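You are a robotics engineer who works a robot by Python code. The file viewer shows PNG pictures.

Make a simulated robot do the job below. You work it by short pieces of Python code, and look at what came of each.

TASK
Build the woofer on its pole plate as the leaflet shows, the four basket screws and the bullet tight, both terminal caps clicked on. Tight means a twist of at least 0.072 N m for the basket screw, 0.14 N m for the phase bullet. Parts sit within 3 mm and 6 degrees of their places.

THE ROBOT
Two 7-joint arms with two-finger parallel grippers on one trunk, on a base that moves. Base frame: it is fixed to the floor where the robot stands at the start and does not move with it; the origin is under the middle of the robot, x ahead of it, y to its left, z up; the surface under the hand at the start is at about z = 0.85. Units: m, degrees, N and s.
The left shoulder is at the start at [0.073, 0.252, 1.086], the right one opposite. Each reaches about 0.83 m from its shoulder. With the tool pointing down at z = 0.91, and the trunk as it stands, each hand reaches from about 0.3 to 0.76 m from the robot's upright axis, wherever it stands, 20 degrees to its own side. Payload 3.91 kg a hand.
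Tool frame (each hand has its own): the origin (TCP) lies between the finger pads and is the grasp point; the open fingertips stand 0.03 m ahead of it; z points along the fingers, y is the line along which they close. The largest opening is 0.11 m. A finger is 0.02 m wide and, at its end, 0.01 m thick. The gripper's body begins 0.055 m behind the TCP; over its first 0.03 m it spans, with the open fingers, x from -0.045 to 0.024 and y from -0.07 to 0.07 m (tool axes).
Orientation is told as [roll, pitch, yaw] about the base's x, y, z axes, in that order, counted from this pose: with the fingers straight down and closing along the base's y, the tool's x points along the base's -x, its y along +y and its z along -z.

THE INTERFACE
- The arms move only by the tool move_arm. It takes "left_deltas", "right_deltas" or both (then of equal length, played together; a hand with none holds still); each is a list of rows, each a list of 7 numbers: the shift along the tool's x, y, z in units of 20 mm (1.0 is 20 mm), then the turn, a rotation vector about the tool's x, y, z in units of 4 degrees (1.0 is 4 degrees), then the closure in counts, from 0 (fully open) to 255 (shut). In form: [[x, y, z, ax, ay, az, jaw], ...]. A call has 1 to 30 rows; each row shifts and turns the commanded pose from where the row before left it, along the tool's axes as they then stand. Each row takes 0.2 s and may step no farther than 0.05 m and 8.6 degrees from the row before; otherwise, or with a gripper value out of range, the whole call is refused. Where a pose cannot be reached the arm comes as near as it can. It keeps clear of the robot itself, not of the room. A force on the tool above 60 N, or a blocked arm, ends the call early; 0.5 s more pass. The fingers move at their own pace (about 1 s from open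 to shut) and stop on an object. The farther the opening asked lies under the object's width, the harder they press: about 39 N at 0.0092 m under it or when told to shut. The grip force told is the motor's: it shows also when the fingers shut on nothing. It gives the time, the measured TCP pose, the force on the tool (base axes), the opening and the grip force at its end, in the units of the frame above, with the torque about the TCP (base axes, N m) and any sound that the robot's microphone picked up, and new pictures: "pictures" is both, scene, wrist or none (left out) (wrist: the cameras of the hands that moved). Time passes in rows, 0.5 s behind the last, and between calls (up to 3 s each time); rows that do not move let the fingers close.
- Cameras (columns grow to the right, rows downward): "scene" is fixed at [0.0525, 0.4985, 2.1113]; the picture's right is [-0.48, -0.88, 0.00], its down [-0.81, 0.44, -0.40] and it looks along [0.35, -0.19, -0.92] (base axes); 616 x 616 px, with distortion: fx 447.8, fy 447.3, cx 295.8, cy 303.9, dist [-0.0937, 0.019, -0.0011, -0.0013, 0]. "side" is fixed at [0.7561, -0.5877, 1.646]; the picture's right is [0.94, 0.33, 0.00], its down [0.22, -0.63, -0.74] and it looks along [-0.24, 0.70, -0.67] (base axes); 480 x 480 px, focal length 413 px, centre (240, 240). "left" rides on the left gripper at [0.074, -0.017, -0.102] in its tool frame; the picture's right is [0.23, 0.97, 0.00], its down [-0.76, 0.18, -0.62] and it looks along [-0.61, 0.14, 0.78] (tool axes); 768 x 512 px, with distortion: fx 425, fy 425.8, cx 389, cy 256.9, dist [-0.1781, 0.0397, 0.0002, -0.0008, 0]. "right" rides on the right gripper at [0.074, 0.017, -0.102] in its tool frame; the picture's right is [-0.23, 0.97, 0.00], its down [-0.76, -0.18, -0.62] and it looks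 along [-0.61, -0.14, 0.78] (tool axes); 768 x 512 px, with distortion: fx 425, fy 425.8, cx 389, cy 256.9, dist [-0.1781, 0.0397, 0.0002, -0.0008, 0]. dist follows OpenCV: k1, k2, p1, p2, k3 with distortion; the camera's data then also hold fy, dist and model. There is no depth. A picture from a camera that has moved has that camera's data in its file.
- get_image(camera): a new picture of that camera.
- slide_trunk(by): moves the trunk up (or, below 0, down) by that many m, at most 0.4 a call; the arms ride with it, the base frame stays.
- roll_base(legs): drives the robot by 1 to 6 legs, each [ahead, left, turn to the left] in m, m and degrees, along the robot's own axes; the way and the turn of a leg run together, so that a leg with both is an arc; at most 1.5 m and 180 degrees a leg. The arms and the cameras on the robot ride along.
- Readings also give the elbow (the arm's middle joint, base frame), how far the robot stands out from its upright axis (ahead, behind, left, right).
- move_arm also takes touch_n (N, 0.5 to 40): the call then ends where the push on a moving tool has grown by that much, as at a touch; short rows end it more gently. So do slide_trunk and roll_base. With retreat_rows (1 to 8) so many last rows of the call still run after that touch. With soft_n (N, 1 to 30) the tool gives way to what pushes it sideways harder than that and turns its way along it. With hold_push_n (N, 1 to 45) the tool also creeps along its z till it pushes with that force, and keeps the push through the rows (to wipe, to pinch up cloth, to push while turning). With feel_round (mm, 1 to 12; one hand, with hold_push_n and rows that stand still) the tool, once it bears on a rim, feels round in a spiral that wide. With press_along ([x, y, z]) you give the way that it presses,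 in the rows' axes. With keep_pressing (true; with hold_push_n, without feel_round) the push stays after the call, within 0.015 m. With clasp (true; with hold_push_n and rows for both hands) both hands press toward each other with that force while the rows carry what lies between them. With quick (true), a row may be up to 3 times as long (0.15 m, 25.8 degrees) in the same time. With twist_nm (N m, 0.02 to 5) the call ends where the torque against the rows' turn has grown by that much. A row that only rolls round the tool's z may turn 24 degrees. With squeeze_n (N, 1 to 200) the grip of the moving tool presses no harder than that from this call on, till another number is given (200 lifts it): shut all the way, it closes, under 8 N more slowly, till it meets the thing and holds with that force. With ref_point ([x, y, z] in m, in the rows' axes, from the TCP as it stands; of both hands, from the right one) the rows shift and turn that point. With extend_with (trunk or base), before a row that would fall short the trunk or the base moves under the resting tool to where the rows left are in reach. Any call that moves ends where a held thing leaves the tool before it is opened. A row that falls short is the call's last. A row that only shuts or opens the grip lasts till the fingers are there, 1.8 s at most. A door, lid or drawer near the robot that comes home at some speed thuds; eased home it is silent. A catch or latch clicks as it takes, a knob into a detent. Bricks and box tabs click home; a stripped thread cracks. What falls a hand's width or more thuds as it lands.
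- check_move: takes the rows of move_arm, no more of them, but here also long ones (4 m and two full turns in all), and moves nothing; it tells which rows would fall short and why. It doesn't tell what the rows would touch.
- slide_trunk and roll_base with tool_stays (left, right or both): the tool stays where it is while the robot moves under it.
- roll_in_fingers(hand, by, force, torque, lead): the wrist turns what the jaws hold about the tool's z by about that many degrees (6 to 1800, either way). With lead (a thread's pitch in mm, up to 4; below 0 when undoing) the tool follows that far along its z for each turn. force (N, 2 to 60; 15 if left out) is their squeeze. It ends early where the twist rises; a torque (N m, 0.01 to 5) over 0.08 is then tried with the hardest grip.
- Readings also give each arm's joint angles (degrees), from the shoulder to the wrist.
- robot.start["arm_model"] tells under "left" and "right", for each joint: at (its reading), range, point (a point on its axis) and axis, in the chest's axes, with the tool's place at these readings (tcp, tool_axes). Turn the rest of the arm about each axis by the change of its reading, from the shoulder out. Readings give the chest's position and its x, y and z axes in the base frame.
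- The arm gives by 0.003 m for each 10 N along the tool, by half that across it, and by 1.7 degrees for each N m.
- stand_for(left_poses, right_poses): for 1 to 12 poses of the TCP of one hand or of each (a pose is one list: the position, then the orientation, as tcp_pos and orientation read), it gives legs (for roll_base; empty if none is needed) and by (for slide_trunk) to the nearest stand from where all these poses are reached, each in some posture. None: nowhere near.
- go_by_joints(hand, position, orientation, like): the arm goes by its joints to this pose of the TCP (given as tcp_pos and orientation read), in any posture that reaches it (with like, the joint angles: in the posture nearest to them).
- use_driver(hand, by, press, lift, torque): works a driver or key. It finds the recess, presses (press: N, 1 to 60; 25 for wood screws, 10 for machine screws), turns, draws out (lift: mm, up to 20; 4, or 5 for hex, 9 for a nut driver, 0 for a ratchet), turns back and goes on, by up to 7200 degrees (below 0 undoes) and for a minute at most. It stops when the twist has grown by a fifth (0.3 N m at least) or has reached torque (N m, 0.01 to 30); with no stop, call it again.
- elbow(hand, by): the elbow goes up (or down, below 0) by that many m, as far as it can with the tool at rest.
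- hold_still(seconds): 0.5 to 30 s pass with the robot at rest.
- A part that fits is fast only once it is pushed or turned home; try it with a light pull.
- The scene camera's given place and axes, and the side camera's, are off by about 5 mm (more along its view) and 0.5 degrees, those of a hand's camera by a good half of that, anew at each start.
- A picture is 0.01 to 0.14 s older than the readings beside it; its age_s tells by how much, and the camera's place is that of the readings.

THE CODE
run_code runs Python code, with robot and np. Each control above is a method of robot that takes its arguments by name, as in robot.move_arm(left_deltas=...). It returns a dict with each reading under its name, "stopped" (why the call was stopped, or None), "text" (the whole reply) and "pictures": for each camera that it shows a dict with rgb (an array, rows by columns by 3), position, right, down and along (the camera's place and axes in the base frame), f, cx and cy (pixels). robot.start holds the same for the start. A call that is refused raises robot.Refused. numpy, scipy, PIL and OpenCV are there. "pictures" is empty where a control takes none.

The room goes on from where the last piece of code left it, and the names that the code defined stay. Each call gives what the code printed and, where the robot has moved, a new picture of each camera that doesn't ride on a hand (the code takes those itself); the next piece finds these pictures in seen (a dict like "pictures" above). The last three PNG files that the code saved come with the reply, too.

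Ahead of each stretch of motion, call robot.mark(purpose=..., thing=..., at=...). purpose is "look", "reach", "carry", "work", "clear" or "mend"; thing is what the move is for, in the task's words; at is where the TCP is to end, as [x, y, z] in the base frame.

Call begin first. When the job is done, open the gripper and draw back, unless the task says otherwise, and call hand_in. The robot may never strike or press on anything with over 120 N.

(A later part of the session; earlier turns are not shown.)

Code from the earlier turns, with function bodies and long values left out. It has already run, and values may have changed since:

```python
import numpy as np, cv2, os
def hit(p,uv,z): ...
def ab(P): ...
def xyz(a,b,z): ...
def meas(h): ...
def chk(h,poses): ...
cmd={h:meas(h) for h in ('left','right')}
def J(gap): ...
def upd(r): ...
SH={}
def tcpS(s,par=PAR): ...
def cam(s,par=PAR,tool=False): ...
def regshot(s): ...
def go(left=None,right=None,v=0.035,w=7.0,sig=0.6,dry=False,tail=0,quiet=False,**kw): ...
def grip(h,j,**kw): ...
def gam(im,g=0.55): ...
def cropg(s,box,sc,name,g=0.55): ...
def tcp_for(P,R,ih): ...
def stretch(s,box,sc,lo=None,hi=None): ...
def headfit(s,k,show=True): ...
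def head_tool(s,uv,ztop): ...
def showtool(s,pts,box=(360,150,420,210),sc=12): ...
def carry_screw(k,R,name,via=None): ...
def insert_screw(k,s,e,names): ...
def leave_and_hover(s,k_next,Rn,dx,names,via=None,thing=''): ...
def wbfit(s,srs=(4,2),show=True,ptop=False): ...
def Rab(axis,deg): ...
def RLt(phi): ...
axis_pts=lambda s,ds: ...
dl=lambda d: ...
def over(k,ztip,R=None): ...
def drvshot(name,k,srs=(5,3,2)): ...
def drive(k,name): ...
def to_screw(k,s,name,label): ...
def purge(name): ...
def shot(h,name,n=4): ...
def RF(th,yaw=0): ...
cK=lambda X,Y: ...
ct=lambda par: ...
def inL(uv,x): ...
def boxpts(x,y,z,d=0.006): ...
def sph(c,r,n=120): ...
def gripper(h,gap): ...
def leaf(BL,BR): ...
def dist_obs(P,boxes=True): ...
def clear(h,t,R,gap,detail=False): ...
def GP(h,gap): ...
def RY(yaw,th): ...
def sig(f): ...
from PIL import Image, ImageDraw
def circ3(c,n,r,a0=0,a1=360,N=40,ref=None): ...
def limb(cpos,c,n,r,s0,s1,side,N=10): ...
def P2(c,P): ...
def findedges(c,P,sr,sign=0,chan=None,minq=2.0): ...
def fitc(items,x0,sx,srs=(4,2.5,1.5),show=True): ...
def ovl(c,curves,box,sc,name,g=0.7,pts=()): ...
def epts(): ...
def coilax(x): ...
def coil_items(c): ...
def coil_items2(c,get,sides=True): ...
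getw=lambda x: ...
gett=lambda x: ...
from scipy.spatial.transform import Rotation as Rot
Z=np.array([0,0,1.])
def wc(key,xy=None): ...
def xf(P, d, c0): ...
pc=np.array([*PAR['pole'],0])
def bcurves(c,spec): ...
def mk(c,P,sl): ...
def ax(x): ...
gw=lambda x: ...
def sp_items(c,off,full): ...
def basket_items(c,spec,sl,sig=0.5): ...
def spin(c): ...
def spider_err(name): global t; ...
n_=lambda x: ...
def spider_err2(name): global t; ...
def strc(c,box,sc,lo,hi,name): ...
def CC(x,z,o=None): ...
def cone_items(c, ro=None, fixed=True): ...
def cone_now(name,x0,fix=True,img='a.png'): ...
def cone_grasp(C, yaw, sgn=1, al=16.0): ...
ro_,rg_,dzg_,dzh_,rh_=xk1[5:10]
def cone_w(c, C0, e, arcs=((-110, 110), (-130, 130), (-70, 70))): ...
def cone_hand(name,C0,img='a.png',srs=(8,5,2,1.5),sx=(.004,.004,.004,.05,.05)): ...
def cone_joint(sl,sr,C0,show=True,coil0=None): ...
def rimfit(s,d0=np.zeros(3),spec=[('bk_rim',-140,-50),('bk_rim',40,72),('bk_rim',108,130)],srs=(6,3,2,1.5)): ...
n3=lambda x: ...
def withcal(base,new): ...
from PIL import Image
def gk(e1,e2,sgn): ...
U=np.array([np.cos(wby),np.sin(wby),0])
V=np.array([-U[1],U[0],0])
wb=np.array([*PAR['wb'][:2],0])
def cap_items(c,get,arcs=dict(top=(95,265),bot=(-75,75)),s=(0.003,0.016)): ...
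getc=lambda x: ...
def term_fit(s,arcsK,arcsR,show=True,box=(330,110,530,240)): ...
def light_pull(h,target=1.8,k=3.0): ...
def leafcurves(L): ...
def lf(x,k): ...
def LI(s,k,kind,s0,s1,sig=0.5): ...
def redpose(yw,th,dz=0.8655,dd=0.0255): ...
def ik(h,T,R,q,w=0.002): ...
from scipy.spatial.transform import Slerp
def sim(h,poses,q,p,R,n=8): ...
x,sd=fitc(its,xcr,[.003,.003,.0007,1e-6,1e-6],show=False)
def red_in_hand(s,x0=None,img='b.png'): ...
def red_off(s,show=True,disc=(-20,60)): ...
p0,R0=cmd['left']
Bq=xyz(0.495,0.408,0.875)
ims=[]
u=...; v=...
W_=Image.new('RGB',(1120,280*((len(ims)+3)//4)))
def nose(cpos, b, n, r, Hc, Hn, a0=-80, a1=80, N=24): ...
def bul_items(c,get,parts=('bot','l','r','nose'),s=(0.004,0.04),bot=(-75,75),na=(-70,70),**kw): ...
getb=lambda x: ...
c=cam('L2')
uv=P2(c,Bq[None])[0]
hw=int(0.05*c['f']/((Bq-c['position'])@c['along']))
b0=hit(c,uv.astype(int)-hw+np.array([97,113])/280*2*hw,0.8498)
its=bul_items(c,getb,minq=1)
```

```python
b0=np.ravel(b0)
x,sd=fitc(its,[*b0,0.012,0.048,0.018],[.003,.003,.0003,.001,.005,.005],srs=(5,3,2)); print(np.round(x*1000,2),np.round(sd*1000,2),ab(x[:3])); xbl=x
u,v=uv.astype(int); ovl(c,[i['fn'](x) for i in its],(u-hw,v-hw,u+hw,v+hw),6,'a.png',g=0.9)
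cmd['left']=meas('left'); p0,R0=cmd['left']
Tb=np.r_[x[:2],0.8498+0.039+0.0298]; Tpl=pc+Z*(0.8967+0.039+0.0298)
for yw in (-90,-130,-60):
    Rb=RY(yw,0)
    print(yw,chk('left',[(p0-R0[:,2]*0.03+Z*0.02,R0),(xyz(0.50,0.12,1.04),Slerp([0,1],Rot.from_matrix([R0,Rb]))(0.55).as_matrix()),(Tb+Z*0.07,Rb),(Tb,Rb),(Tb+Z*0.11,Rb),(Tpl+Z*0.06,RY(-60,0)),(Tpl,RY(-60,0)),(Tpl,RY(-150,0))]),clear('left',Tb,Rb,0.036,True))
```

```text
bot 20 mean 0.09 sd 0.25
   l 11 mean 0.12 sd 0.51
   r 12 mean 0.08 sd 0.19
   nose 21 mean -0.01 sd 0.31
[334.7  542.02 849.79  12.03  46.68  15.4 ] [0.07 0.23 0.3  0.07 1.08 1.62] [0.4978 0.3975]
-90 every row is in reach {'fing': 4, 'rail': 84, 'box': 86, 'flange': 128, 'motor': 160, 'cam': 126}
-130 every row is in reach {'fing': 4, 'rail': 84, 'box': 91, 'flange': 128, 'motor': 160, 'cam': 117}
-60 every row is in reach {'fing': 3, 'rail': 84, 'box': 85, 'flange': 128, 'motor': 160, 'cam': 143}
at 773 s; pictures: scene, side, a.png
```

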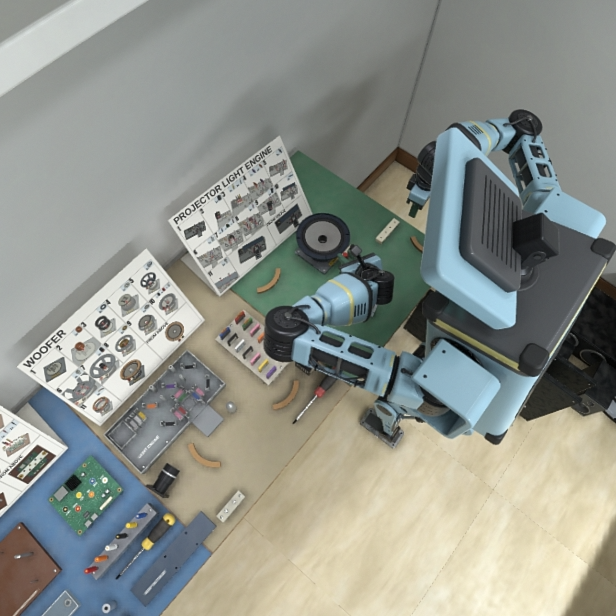

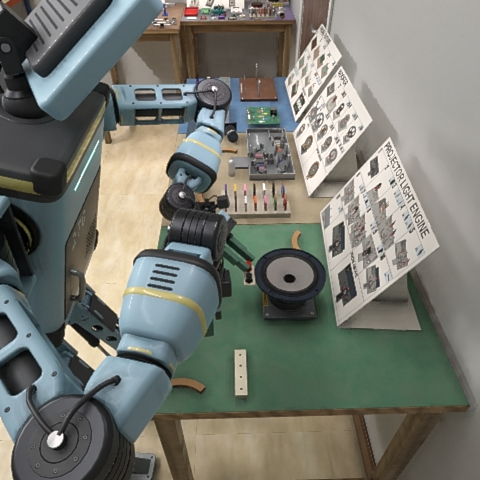

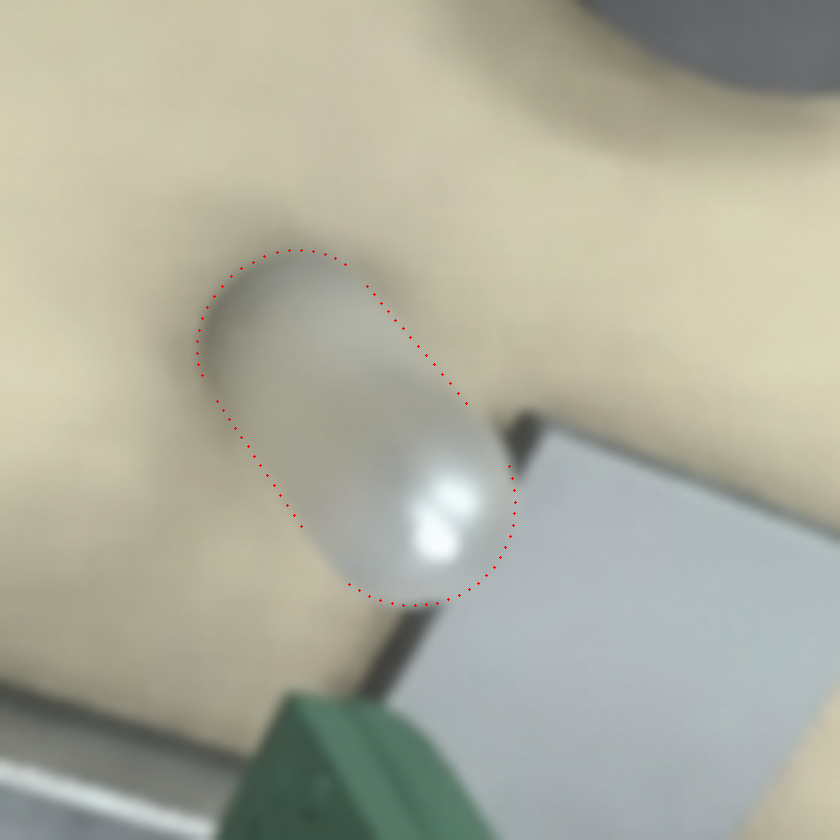

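```python
Rb=RY(0,0)
Tb=np.r_[xbl[:2],0.8498+0.0375+0.0298]
# unwind counter-clockwise: via yaw -130 (lean 30) and -60 (lean 10)
Rm1=RY(0,30)@Rot.from_rotvec([0,0,np.radians(130)]).as_matrix(); Rm2=RY(0,8)@Rot.from_rotvec([0,0,np.radians(50)]).as_matrix()
W=[(p0-R0[:,2]*0.025+Z*0.008,R0,None,0.01),(xyz(0.51,0.03,1.02),Rm1,J(0.03),0.035),(xyz(0.50,0.28,1.01),Rm2,J(0.036),0.04),(Tb+Z*0.065,Rb,J(0.036),0.03),(Tb+Z*0.038,Rb,J(0.036),0.012)]
m=chk('left',[(w[0],w[1]) for w in W]+[(Tb,Rb)]); print(m, clear('left',Tb,Rb,0.036,True))
if m=='every row is in reach':
    robot.mark(purpose='reach',thing='phase bullet',at=Tb.tolist())
    r=go(left=W); print(r['stopped'])
    shot('left','L57',6); regshot('L57'); shot('right','R88',6); regshot('R88')
    c=cam('L57'); its=bul_items(c,getb,minq=1)
    x,sd=fitc(its,xbl,[.003,.003,.0003,.0005,.003,.003],srs=(7,4,2)); print(np.round(x*1000,2),np.round(sd*1000,2)); xb2=x
    ovl(c,[i['fn'](x) for i in its],(270,70,510,300),4,'a.png',g=0.9)
    cropg('R88',(620,150,768,290),7,'b.png',g=0.6)
```

```text
every row is in reach {'fing': 22, 'rail': 83, 'box': 83, 'flange': 127, 'motor': 158, 'cam': 131}
left ab [0.4963 0.3958] [0.3338, 0.5399, 0.9534] [-0.1, -0.4, 20.0] F [0.3, 0.5, 0.2] T [0.01, 0.02, -0.04] gap 0.0361 grip 0.1 err [-0.9 -2.1 -1.7] q [83.8, 84.2, -78.2, 98.6, 86.1, -79.3, 14.7]
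None
   bot 20 mean -0.07 sd 0.89
   l 14 mean -0.15 sd 0.45
   r 14 mean -0.15 sd 0.18
   nose 24 mean 0.05 sd 0.62
[336.53 544.55 849.8   12.52  40.86  14.39] [0.21 0.15 0.3  0.07 0.89 1.42]
at 782 s; pictures: scene, side, a.png, b.png
```

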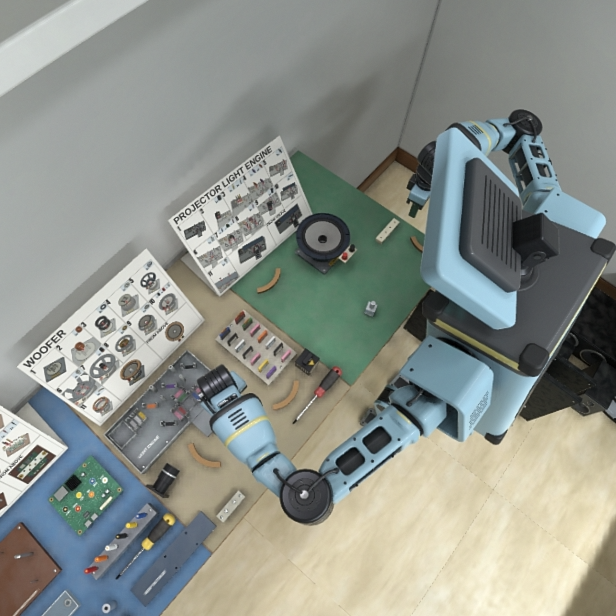

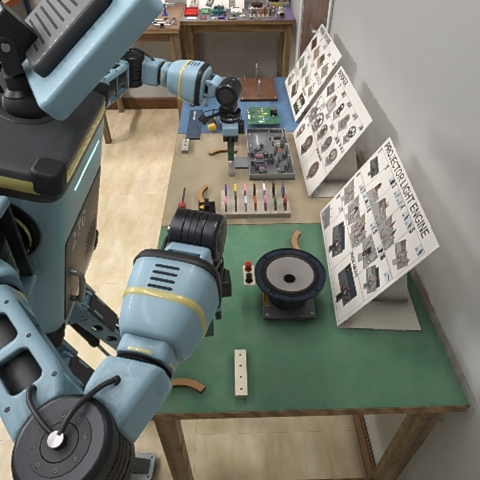

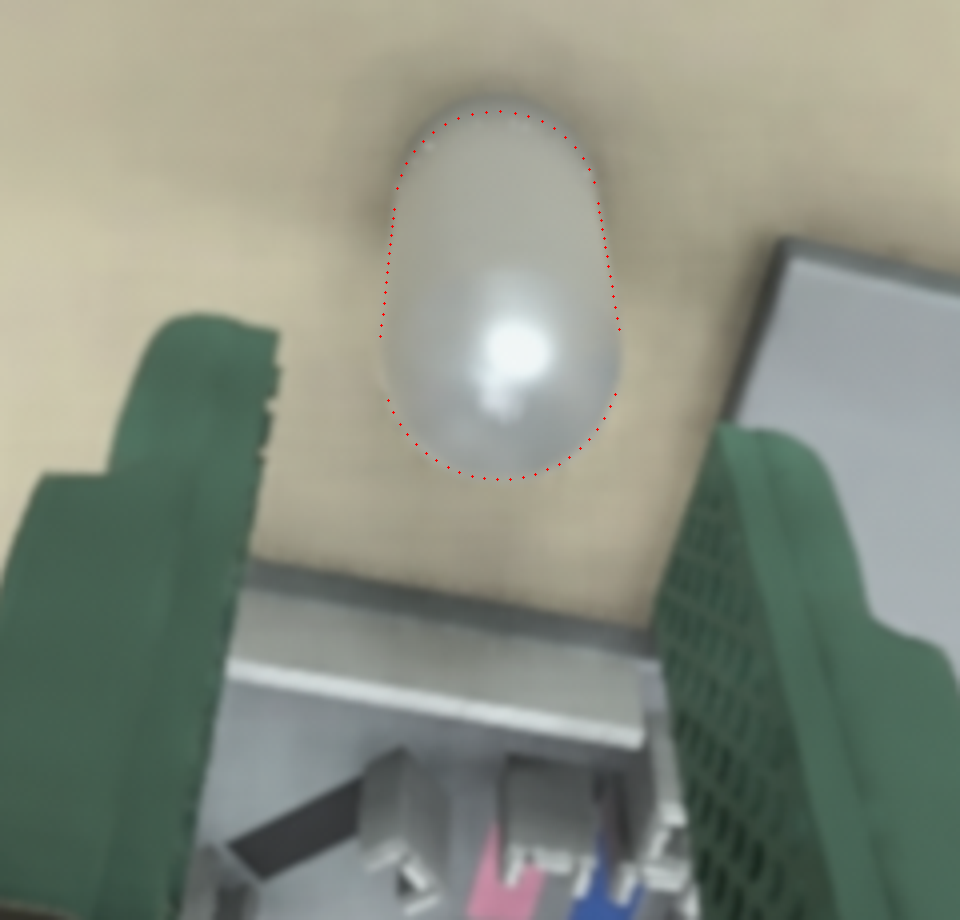

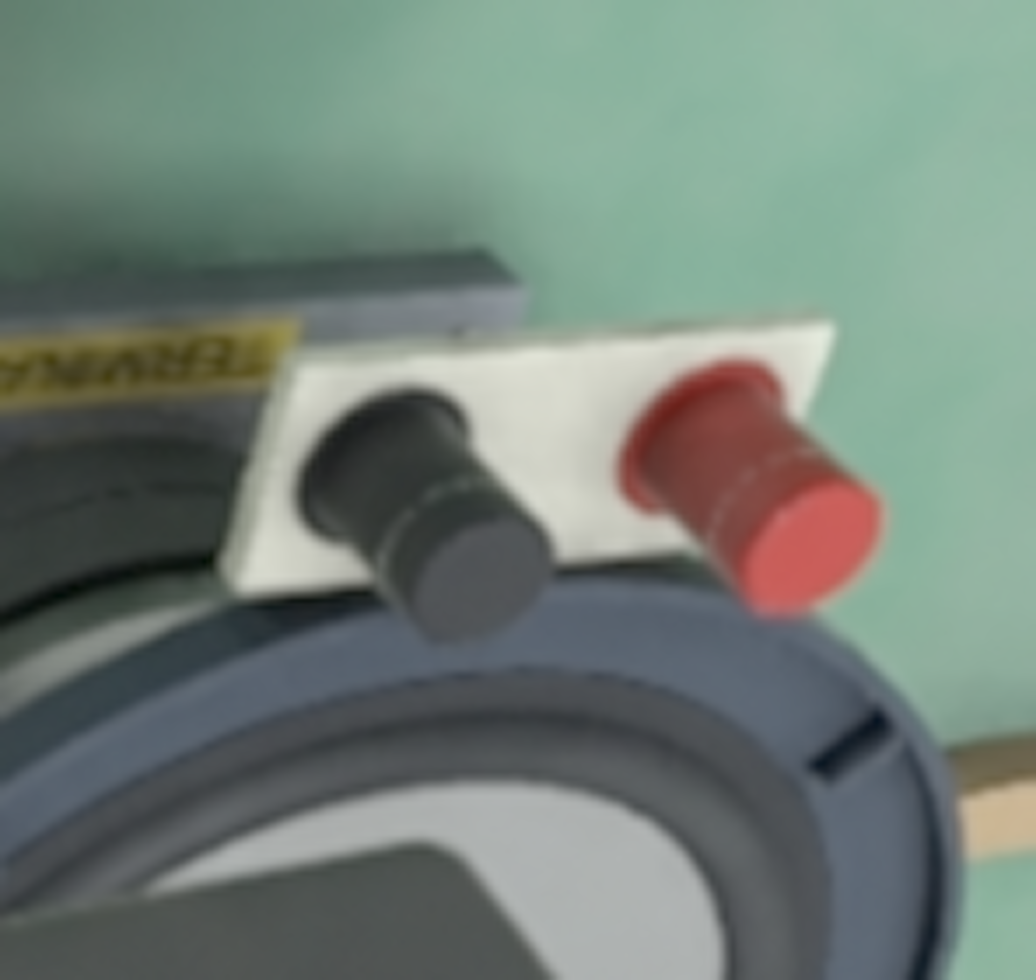

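```python
c=cam('L57'); t,R=tcpS('L57')
getb2=lambda x:(x[:3]+x[6:9],Z,x[3],x[4],x[5])
its=bul_items(c,getb,minq=0.5,chan=(-1,-0.3,1.2))+bul_items(cam('L2'),getb2,minq=1)
x,sd=fitc(its,[0.3345,0.5435,0.8498,0.012,0.047,0.015,0,0,0],[.003,.003,.0003,.0005,.004,.004,.001,.001,.001],srs=(4,3,2)); print(np.round(x*1000,2),np.round(sd*1000,2)); xb2=x
ovl(c,[i['fn'](x) for i in its[:4]],(330,70,460,220),6,'a.png',g=0.9)
print(R.T@(x[:3]-t)*1000)
```

```text
bot 20 mean 0.03 sd 0.40
   l 14 mean 0.29 sd 1.00
   r 14 mean -0.37 sd 0.68
   nose 24 mean -0.07 sd 0.34
   bot 20 mean 0.17 sd 0.22
   l 11 mean -0.06 sd 0.54
   r 12 mean 0.26 sd 0.16
   nose 22 mean 0.14 sd 0.44
[ 3.3427e+02  5.4306e+02  8.4973e+02  1.2170e+01  4.4940e+01  1.6800e+01
  4.4000e-01 -9.9000e-01  5.2000e-01] [0.12 0.09 0.31 0.06 0.64 0.93 0.13 0.44 0.67]
[ -0.63416143   2.90469247 104.21662551]
at 782 s; pictures: a.png
```

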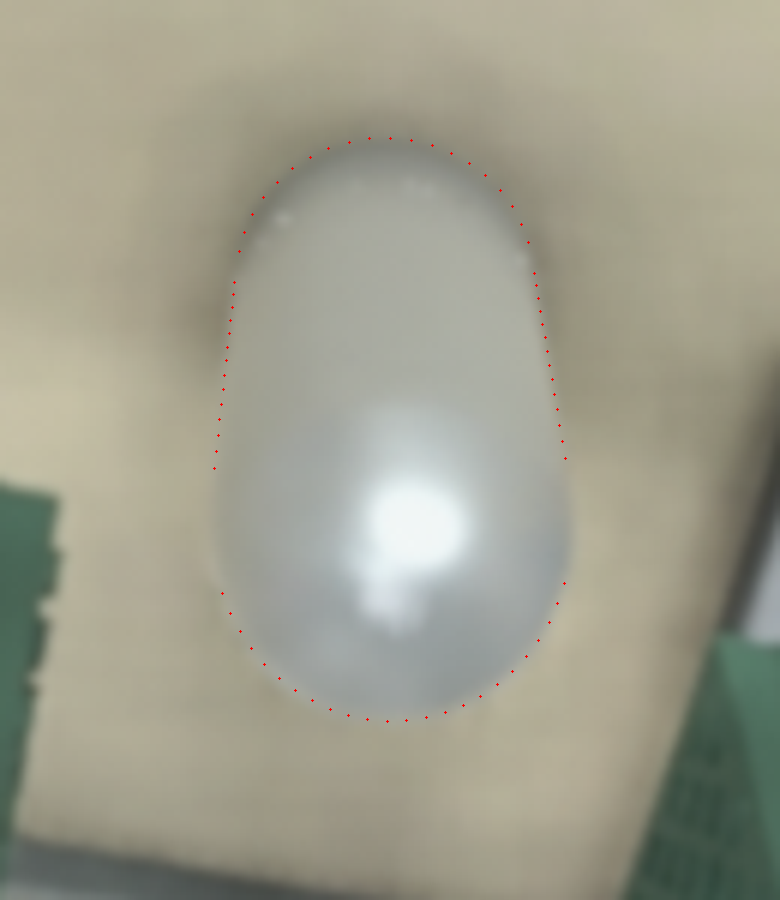

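```python
p0,R0=cmd['left']
Tb=np.r_[xb2[:2],xb2[2]+0.035+0.0298]; d=Tb-t
# keep the hand truly upright for the grasp
Rfix=R0@R.T@Rb; Rfix=Rb@R.T@R0
r=go(left=[(p0+d*[1,1,0.4],Rfix,None,0.01),(p0+d,Rfix,None,0.007)],touch_n=4); print(r['stopped'])
shot('left','L58',6); regshot('L58')
c=cam('L58'); t,R=tcpS('L58'); its=bul_items(c,getb,minq=0.5,chan=(-1,-0.3,1.2))
x,sd=fitc(its,xb2[:6],[.003,.003,.0005,1e-6,1e-6,1e-6],srs=(5,3,2)); ihb=R.T@(x[:3]-t); upb=R.T@Z; print(ihb*1000,upb)
ovl(c,[i['fn'](x) for i in its],(300,90,490,290),4.5,'a.png',g=0.9)
```

```text
left ab [0.4968 0.3995] [0.3331, 0.5436, 0.9136] [0.0, 0.3, 19.6] F [0.4, 0.3, 0.4] T [0.0, -0.01, 0.02] gap 0.0361 grip 0.0 err [-2.  -1.4 -2.1] q [81.5, 81.6, -82.7, 94.7, 85.1, -73.8, 13.2]
None
   bot 20 mean 0.09 sd 0.27
   l 10 mean -0.18 sd 0.75
   r 12 mean 0.24 sd 0.87
   nose 24 mean -0.02 sd 0.24
[-0.56890176 -0.95533606 64.73244849] [ 5.11287647e-03 -1.27723060e-04 -9.99986921e-01]
at 784 s; pictures: scene, side, a.png
```

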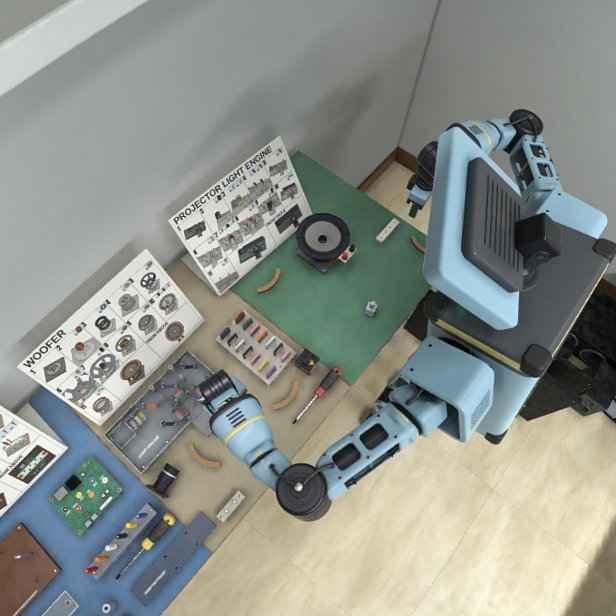

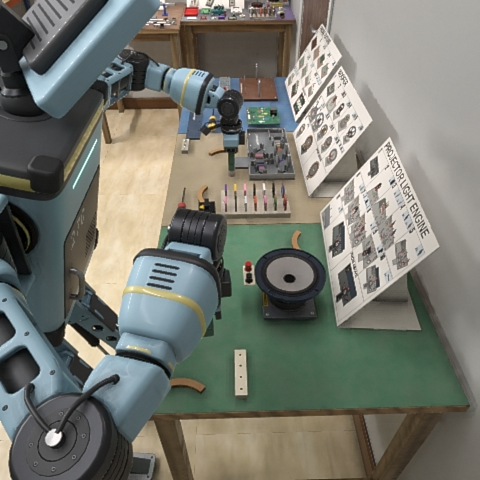

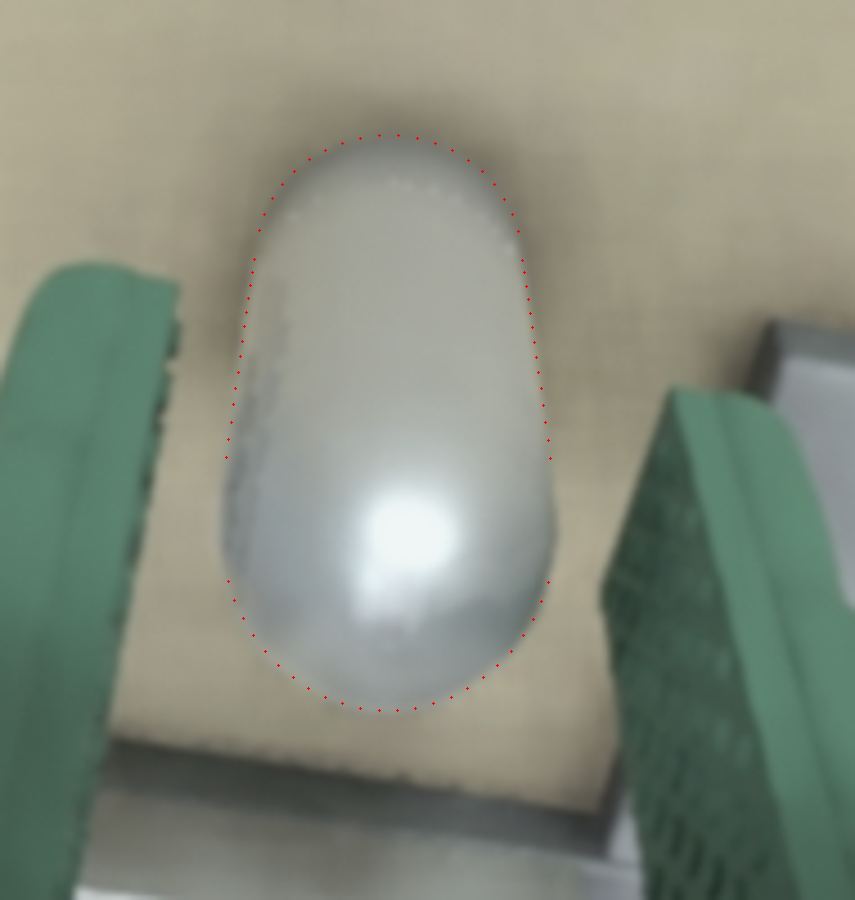

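```python
p0,R0=cmd['left']
r=go(left=[(p0+R0@np.array([-0.0004,-0.0009,0]),R0,J(0.029),0.001)],squeeze_n=20,quiet=True)
r=grip('left',255,squeeze_n=20)
shot('left','L59',6); regshot('L59')
def bul_hand(s,x0,chan=(-1,-0.3,1.2),img='a.png',parts=('bot','l','r','nose'),ss=(0.003,0.02)):
    c=cam(s,tool=True)
    its=bul_items(c,lambda x:(x[:3],np.array([x[3],x[4],-1.]),*xb2[3:6]),parts=parts,minq=0.5,chan=chan,s=ss,na=(-55,55))
    x,sd=fitc(its,x0,[.002,.002,.0001,.03,.03],srs=(4,3,2)); print(np.round(x[:3]*1000,2),np.degrees(x[3:]),np.round(sd*1000,2))
    ovl(c,[i['fn'](x) for i in its],(300,90,490,290),4.5,img,g=0.9); return x
xbh=bul_hand('L59',[0,0,ihb[2],0.005,0])
```

```text
left ab [0.4991 0.3976] [0.3359, 0.5426, 0.9137] [0.0, 0.2, 19.6] F [0.5, 0.8, 0.1] T [0.03, -0.01, 0.02] gap 0.023 grip 18.1 err [ 0.2 -1.7 -2. ] q [81.5, 81.4, -82.7, 94.6, 85.0, -73.8, 13.4]
   bot 20 mean 0.09 sd 0.58
   l 14 mean -0.08 sd 0.62
   r 13 mean -0.76 sd 0.67
   nose 23 mean 0.03 sd 0.44
[ 0.57  0.62 64.71] [-0.07815047 -0.91119221] [0.08 0.07 0.1  2.02 2.15]
at 786 s; pictures: scene, side, a.png
```

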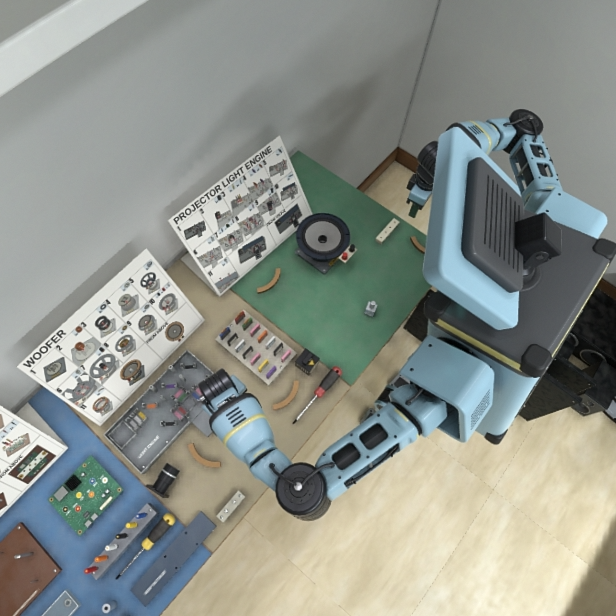

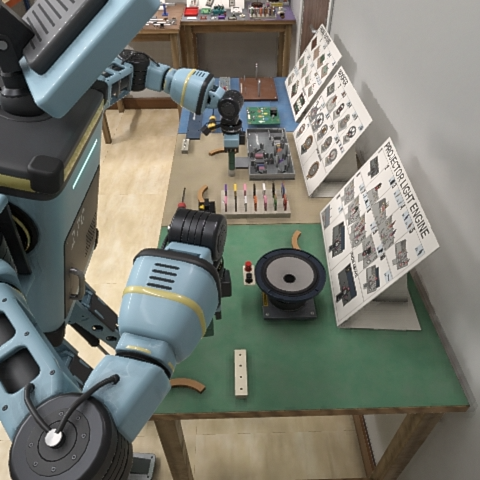

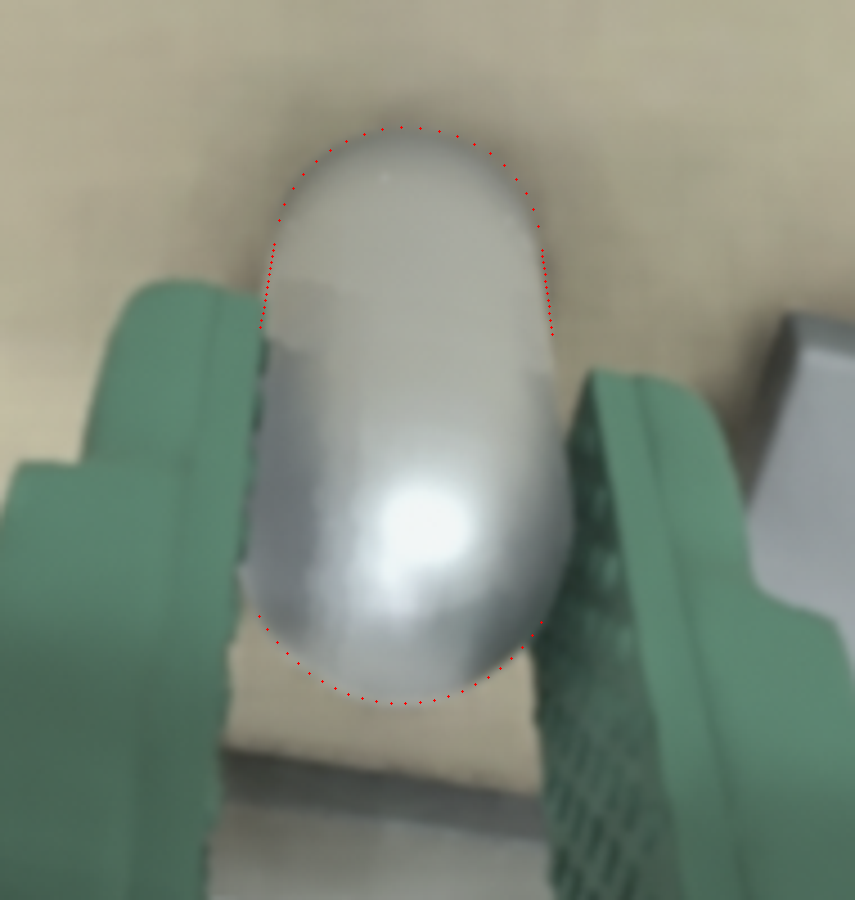

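```python
cmd['left']=meas('left'); p0,R0=cmd['left']
ihb=np.array([0.0005,0.0002,0.0647]); Rb=RY(0,0)
coilc=pc+np.array([0,0.0004,0])
Th=tcp_for(coilc+Z*0.9335,Rb,ihb)
W=[(p0+Z*0.03,R0,None,0.012),(p0+Z*0.10+0.01*U-0.02*V,Rb,None,0.03),(xyz(0.56,0.15,1.04),Rb,None,0.045),(Th+Z*0.042+0.03*V,Rb,None,0.04),(Th+Z*0.02,Rb,None,0.015),(Th,Rb,None,0.008)]
m=chk('left',[(w[0],w[1]) for w in W]+[(Th-Z*0.035,Rb)]); print(m)
if m=='every row is in reach':
    robot.mark(purpose='carry',thing='phase bullet',at=(Th-Z*0.03).tolist())
    r=go(left=W); print(r['stopped'])
    shot('left','L60',6); regshot('L60')
    cropg('L60',(180,0,620,330),2.5,'a.png',g=0.8)
```

```text
every row is in reach
left ab [ 0.6355 -0.1561] [0.6509, 0.0672, 0.9976] [0.1, 0.1, 19.5] F [0.4, 0.0, -0.9] T [0.0, -0.02, 0.02] gap 0.0228 grip 17.7 err [-2.3 -0.9 -0.6] q [99.3, 3.0, -83.7, 65.9, 81.1, -92.5, 62.0]
None
at 791 s; pictures: scene, side, a.png
```

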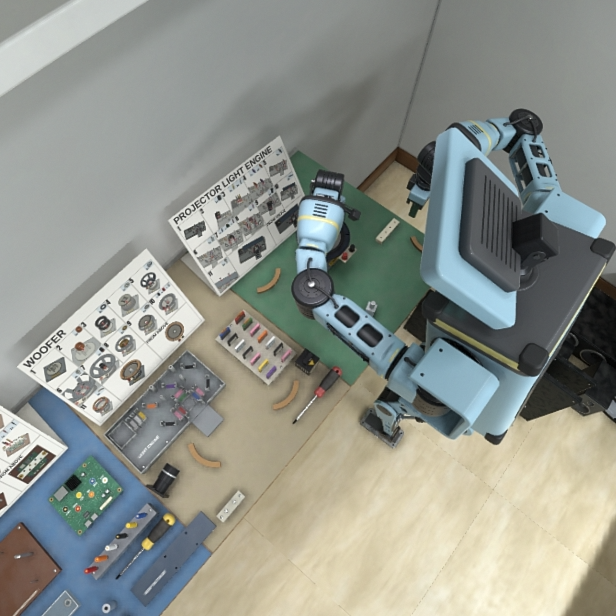

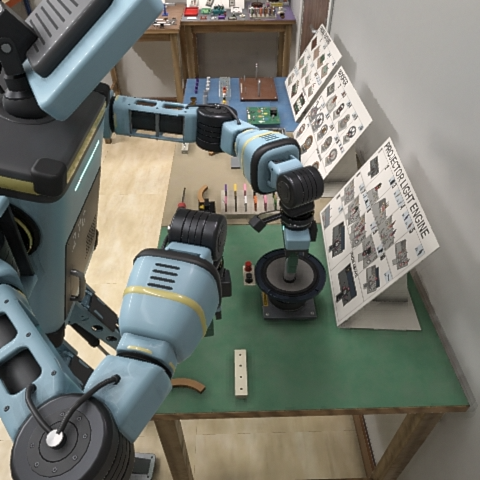

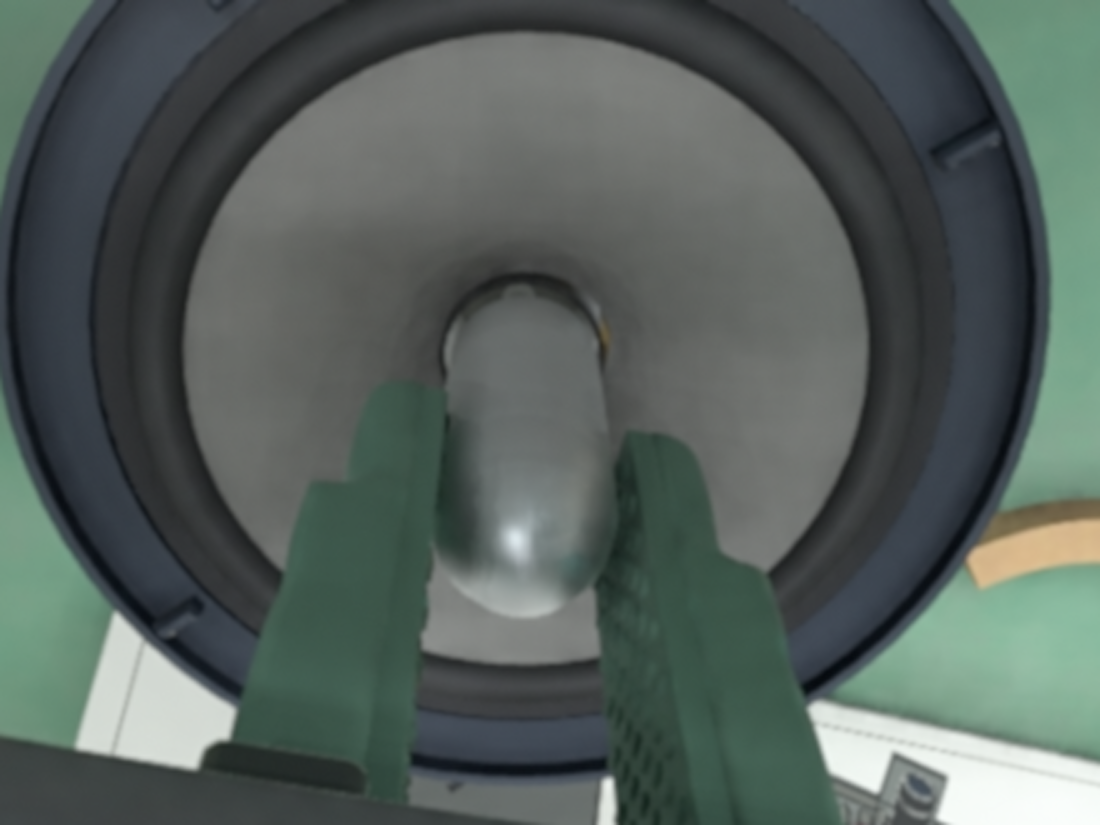

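```python
def woof_reg(s,garcs,rarcs,d0=(0,0,0),show=True,srs=(6,4,2,1.5)):
    c=cam(s); cp_=c['position']
    G=lambda a:(lambda x:circ3(wb+Z*0.9431+x[:3]+np.r_[x[3:5],0],Z,rg_*1.015,*a,30,cp_-wb))
    its=[dict(c=c,tag='cone',fn=G(a),chan=(.33,.33,.33),sig=0.3) for a in garcs]
    x,sd=fitc(its,[*d0,0,0],[.003,.003,.003,1e-6,1e-6],srs=srs,show=False)
    its+=[dict(c=c,tag='rim',fn=(lambda P:lambda x:P+x[:3])(P),chan=(0.1,0.8,0.1),k=0.8) for k,P in bcurves(c,[('bk_rim',*a) for a in rarcs])]
    x,sd=fitc(its,x,[.003,.003,.003,.0004,.0004],srs=(2.5,2,1.5),show=show)
    if show: print('reg',np.round(x*1000,2),np.round(sd*1000,2))
    return x,its
xw_,its=woof_reg('L60',[(-125,125),(165,195)],[(60,130),(-135,-60)])
t,R=tcpS('L60')
ct_=cam('L60',tool=True)
bi=bul_items(ct_,lambda x:(x[:3],np.array([x[3],x[4],-1.]),x[5],*xb2[4:6]),parts=('bot','l','r','nose'),minq=0.5,s=(0.002,0.014),na=(-55,55),bot=(-70,70))
xh,sd=fitc(bi,[*ihb,0,0,0.012],[.001,.001,.0001,.02,.02,.0003],srs=(2.5,2,1.5)); print(np.round(xh*1000,2),np.degrees(xh[3:5]))
B=t+R@xh[:3]; print('bullet - pole',(B-pc-xw_[:3])*1000,'axis',np.degrees((R@np.array([xh[3],xh[4],-1]))[:2]))
ovl(cam('L60'),[i['fn'](xw_) for i in its],(180,0,620,330),2.5,'a.png',g=0.8)
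ovl(ct_,[i['fn'](xh) for i in bi]+[(circ3(coilc+xw_[:3]+Z*0.9265,Z,0.013,N=40)-t)@R],(330,90,450,260),6,'b.png',g=0.8)
```

```text
cone 30 mean -0.07 sd 0.06
   cone 30 mean -0.05 sd 0.10
   rim 7 mean 0.67 sd 0.20
   rim 18 mean 0.11 sd 0.21
reg [-0.57  0.54 -0.69 -0.45  0.06] [0.13 0.09 0.05 0.13 0.09]
   bot 17 mean -0.02 sd 0.31
   l 12 mean 0.11 sd 0.58
   r 14 mean 0.01 sd 0.10
   nose 22 mean -0.02 sd 0.47
[ 0.24  0.2  64.7   3.06 -7.24 12.27] [ 0.17507164 -0.41509881]
bullet - pole [-1.23061555e+00 -6.09794839e-01  9.33685297e+02] axis [ 0.11809276 -0.51800239]
at 791 s; pictures: a.png, b.png
```

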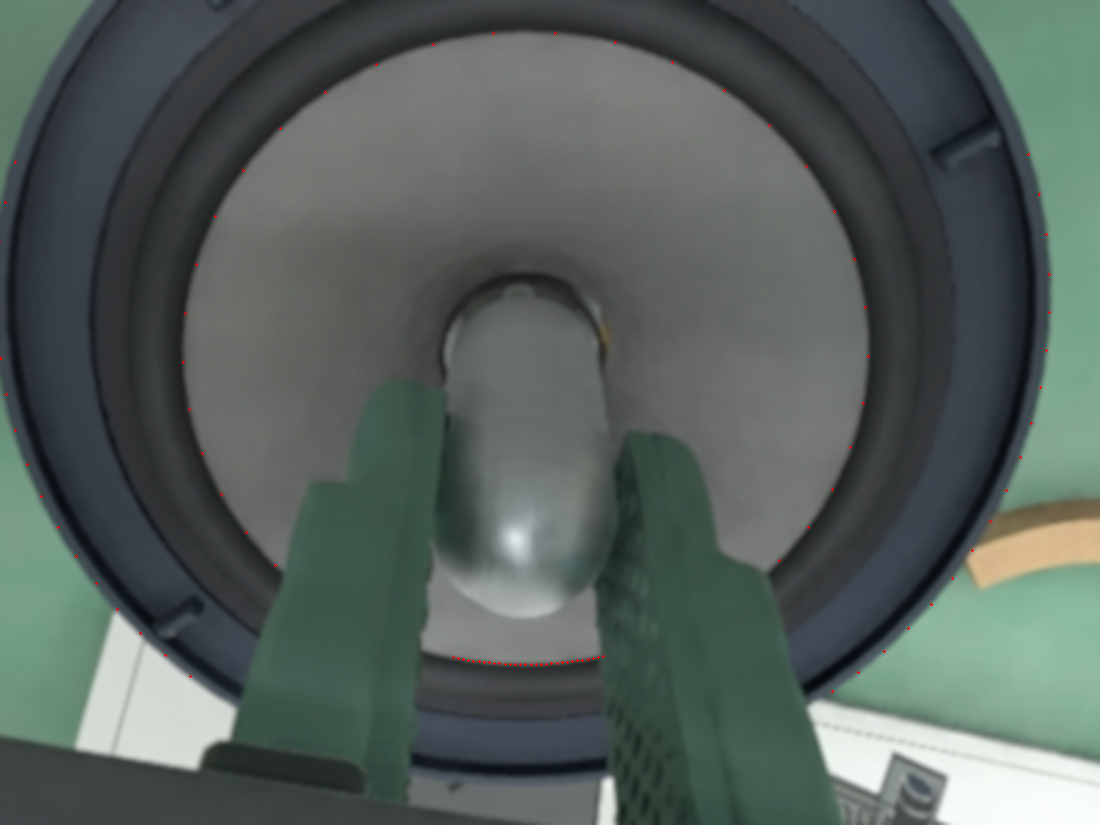

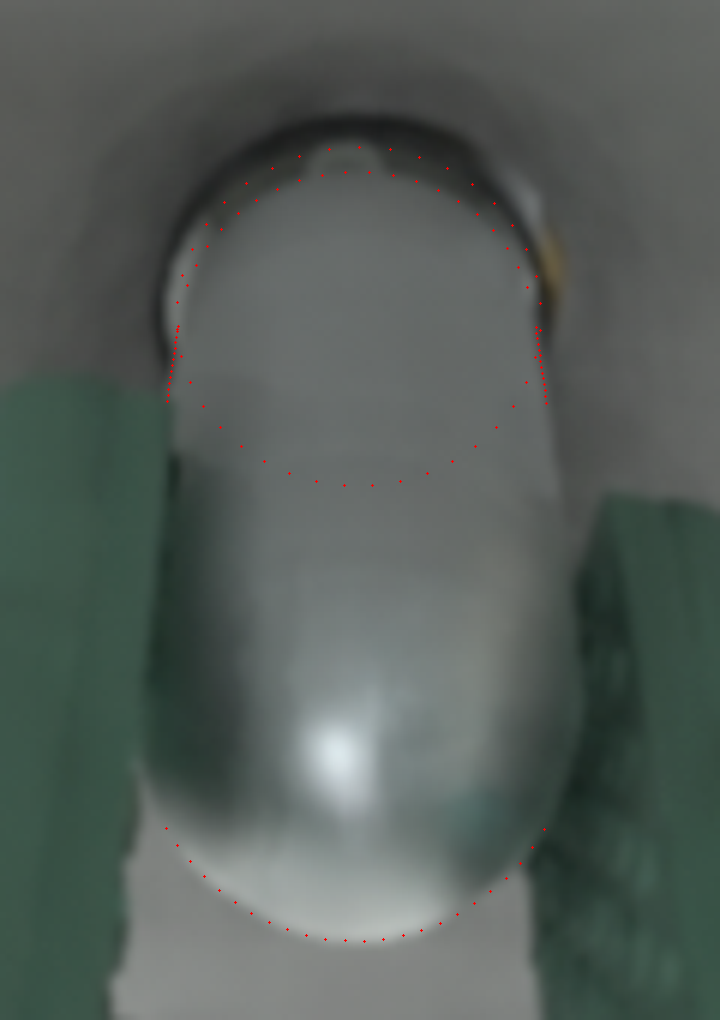

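```python
ihb=xh[:3].copy(); axb=np.array([xh[3],xh[4],-1.])
p0,R0=cmd['left']
r=go(left=[(p0+[0.0011,0.0005,-0.005],R0,None,0.0025)],touch_n=3); print(r['stopped'])
def bul_off(s):
    shot('left',s,6); regshot(s)
    xw_,its=woof_reg(s,[(-125,125),(165,195)],[(60,130),(-135,-60)],show=False)
    t,R=tcpS(s); B=t+R@ihb; e=B-pc-xw_[:3]; print(np.round(xw_*1000,2),'bullet - pole',np.round(e*1000,2),'axis',np.degrees((R@axb)[:2]))
    ct_=cam(s,tool=True)
    ovl(ct_,[nose(ct_['position'],ihb,axb,0.0122,*xb2[4:6],-55,55),(circ3(pc+xw_[:3]+Z*0.9265,Z,0.013,N=40)-t)@R],(330,90,450,260),6,'b.png',g=0.8)
    return e
e=bul_off('L61')
```

```text
left ab [ 0.6374 -0.1559] [0.6526, 0.0681, 0.9942] [0.1, 0.2, 19.5] F [-0.6, 0.1, 0.1] T [0.01, -0.02, -0.02] gap 0.0228 grip 17.7 err [-1.7 -0.5  1. ] q [98.9, 2.8, -83.9, 65.2, 80.7, -92.1, 61.6]
None
[-0.45  0.76  1.18 -0.32  0.03] bullet - pole [ 3.6000e-01 -1.3000e-01  9.2907e+02] axis [ 0.17787415 -0.47990176]
at 792 s; pictures: scene, side, b.png
```

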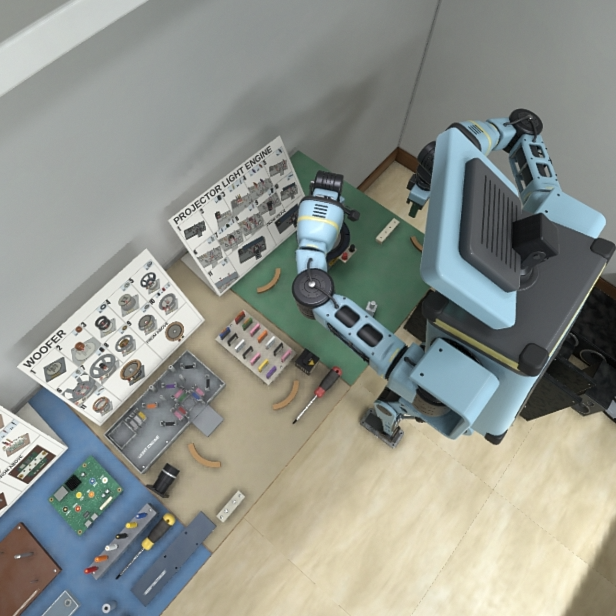

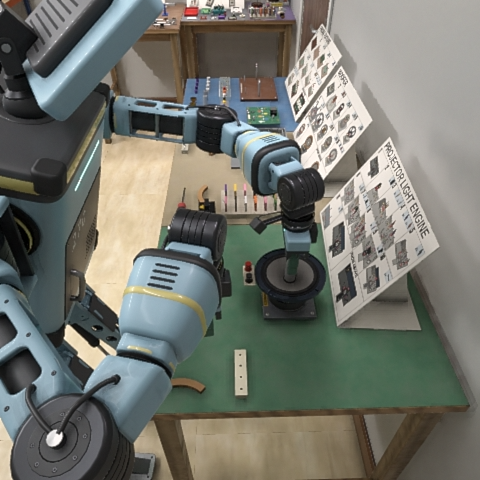

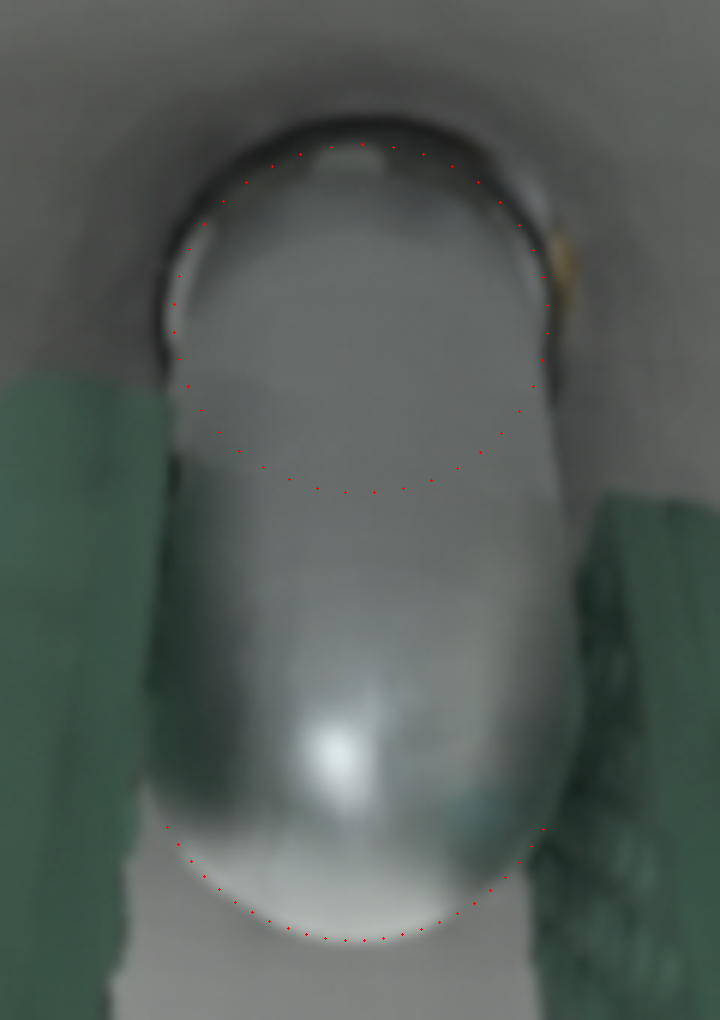

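```python
p0,R0=cmd['left']
r=go(left=[(p0+[-0.0004,0.0001,-0.006],R0,None,0.002),(p0+[-0.0003,0.0002,-0.031],R0,None,0.003)],touch_n=3); print(r['stopped'])
e=bul_off('L62')
```

```text
STOPPED: stopped in row 14 (left hand): the force on the tool changed by as much as was asked; the commanded pose now lies on the row's line, as far along as the tool got 
TEXT: ["stopped in row 14 (left hand): the force on the tool changed by as much as was asked; the commanded pose now lies on the row's line, as far along as the tool got"]
left ab [ 0.637  -0.1566] [0.6525, 0.0673, 0.9674] [0.0, 0.2, 19.5] F [0.0, 0.4, 0.4] T [0.0, 0.02, 0.0] gap 0.0228 grip 17.7 err [0. 0. 0.] q [97.0, 2.6, -85.9, 64.4, 80.0, -89.3, 61.2]
stopped in row 14 (left hand): the force on the tool changed by as much as was asked; the commanded pose now lies on the row's line, as far along as the tool got
[-1.06  0.91  0.11 -0.1  -0.11] bullet - pole [ 8.0000e-02 -6.7000e-01  9.0226e+02] axis [ 0.16766483 -0.35900233]
at 795 s; pictures: scene, side, b.png
```

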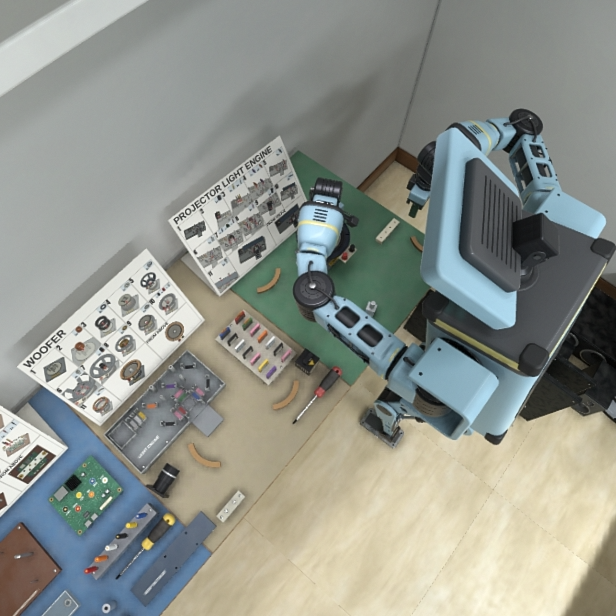

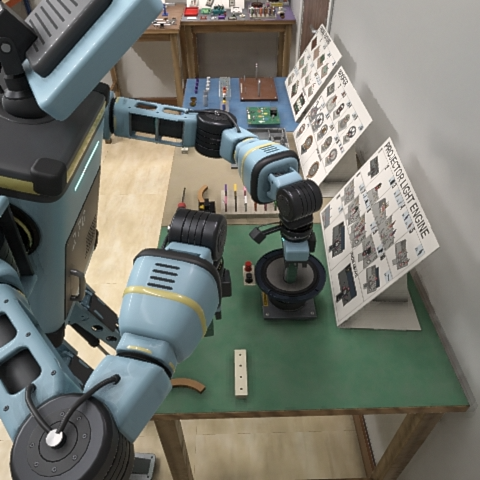

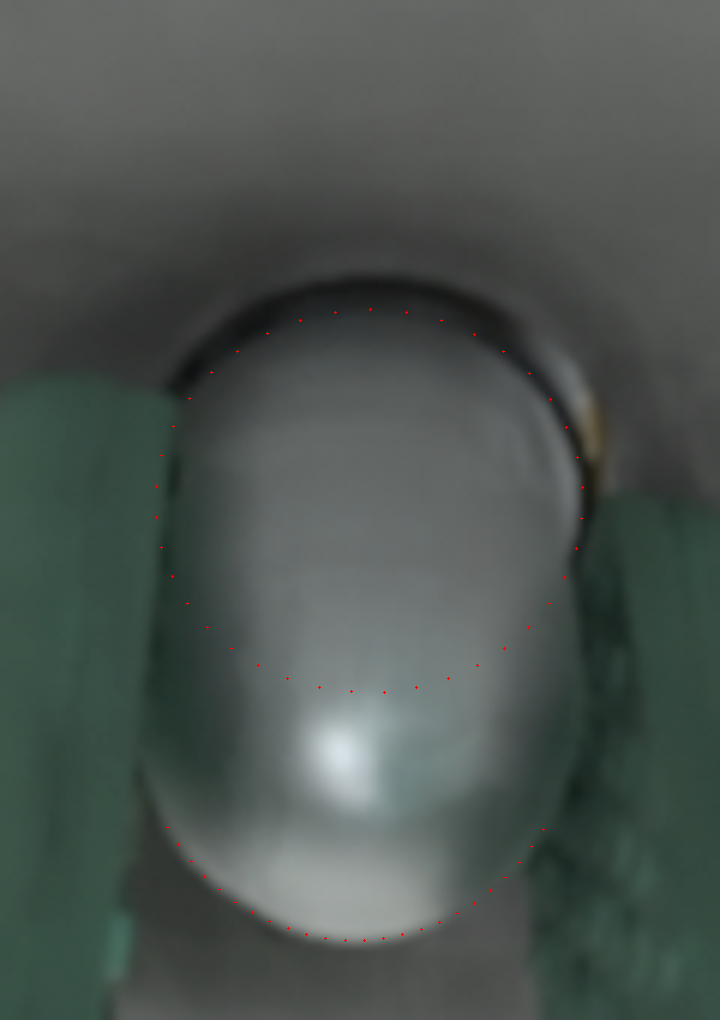

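```python
p0,R0=cmd['left']
robot.mark(purpose='work',thing='phase bullet',at=p0.tolist())
dl=R0.T@np.array([-0.0001,0.0007,0])/0.02
rows=[[*dl,0,0,0,255]]+[[0,0,0,0,0,a/4,255] for a in [8,16]+[20]*7+[12,4]]
r=robot.move_arm(left_deltas=rows,hold_push_n=3,twist_nm=0.12); upd(r); cmd['left']=meas('left')
print(r['text'])
shot('left','L63',6); regshot('L63')
cropg('L63',(180,0,620,330),2.5,'a.png',g=0.8)
```

```text
t: 798.5
left_tcp_pos: [0.6509, 0.0675, 0.9664]
left_orientation: [0.1, 0.1, -160.5]
left_force: [-2.5, -2.6, 1.8]
left_ft_torque: [-0.04, 0.03, 0.03]
left_finger_gap: 0.0228
left_grip_force: 18.0
left_joint angles: [97.5, 2.9, -87.0, 64.8, 80.8, -88.5, -118.5]
left_elbow: [0.4022, 0.2527, 1.169]
right_tcp_pos: [0.5525, -0.1834, 1.0583]
right_orientation: [0.0, 0.0, 27.4]
right_force: [1.0, -0.3, 0.3]
right_ft_torque: [0.02, -0.04, 0.03]
right_finger_gap: 0.0306
right_grip_force: 0.0
right_joint angles: [101.7, 54.7, -78.8, 129.8, -87.3, 97.4, -112.6]
right_elbow: [0.5488, -0.4891, 1.207]
left joints allow a turn about the tool's z of: [50.0, -310.0]
trunk travel left (down, up): [-0.474, 0.041]
robot x, y, heading: [0.139, -0.0957, 19.9]
stands out: [0.636, 0.28, 0.314, 0.575]
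chest position: [0.1556, -0.0913, 1.2246]
chest axes: [[0.9023, 0.325, -0.2831], [-0.3388, 0.9409, 0.0002], [0.2665, 0.0958, 0.9591]]
at 799 s; pictures: scene, side, a.png
```

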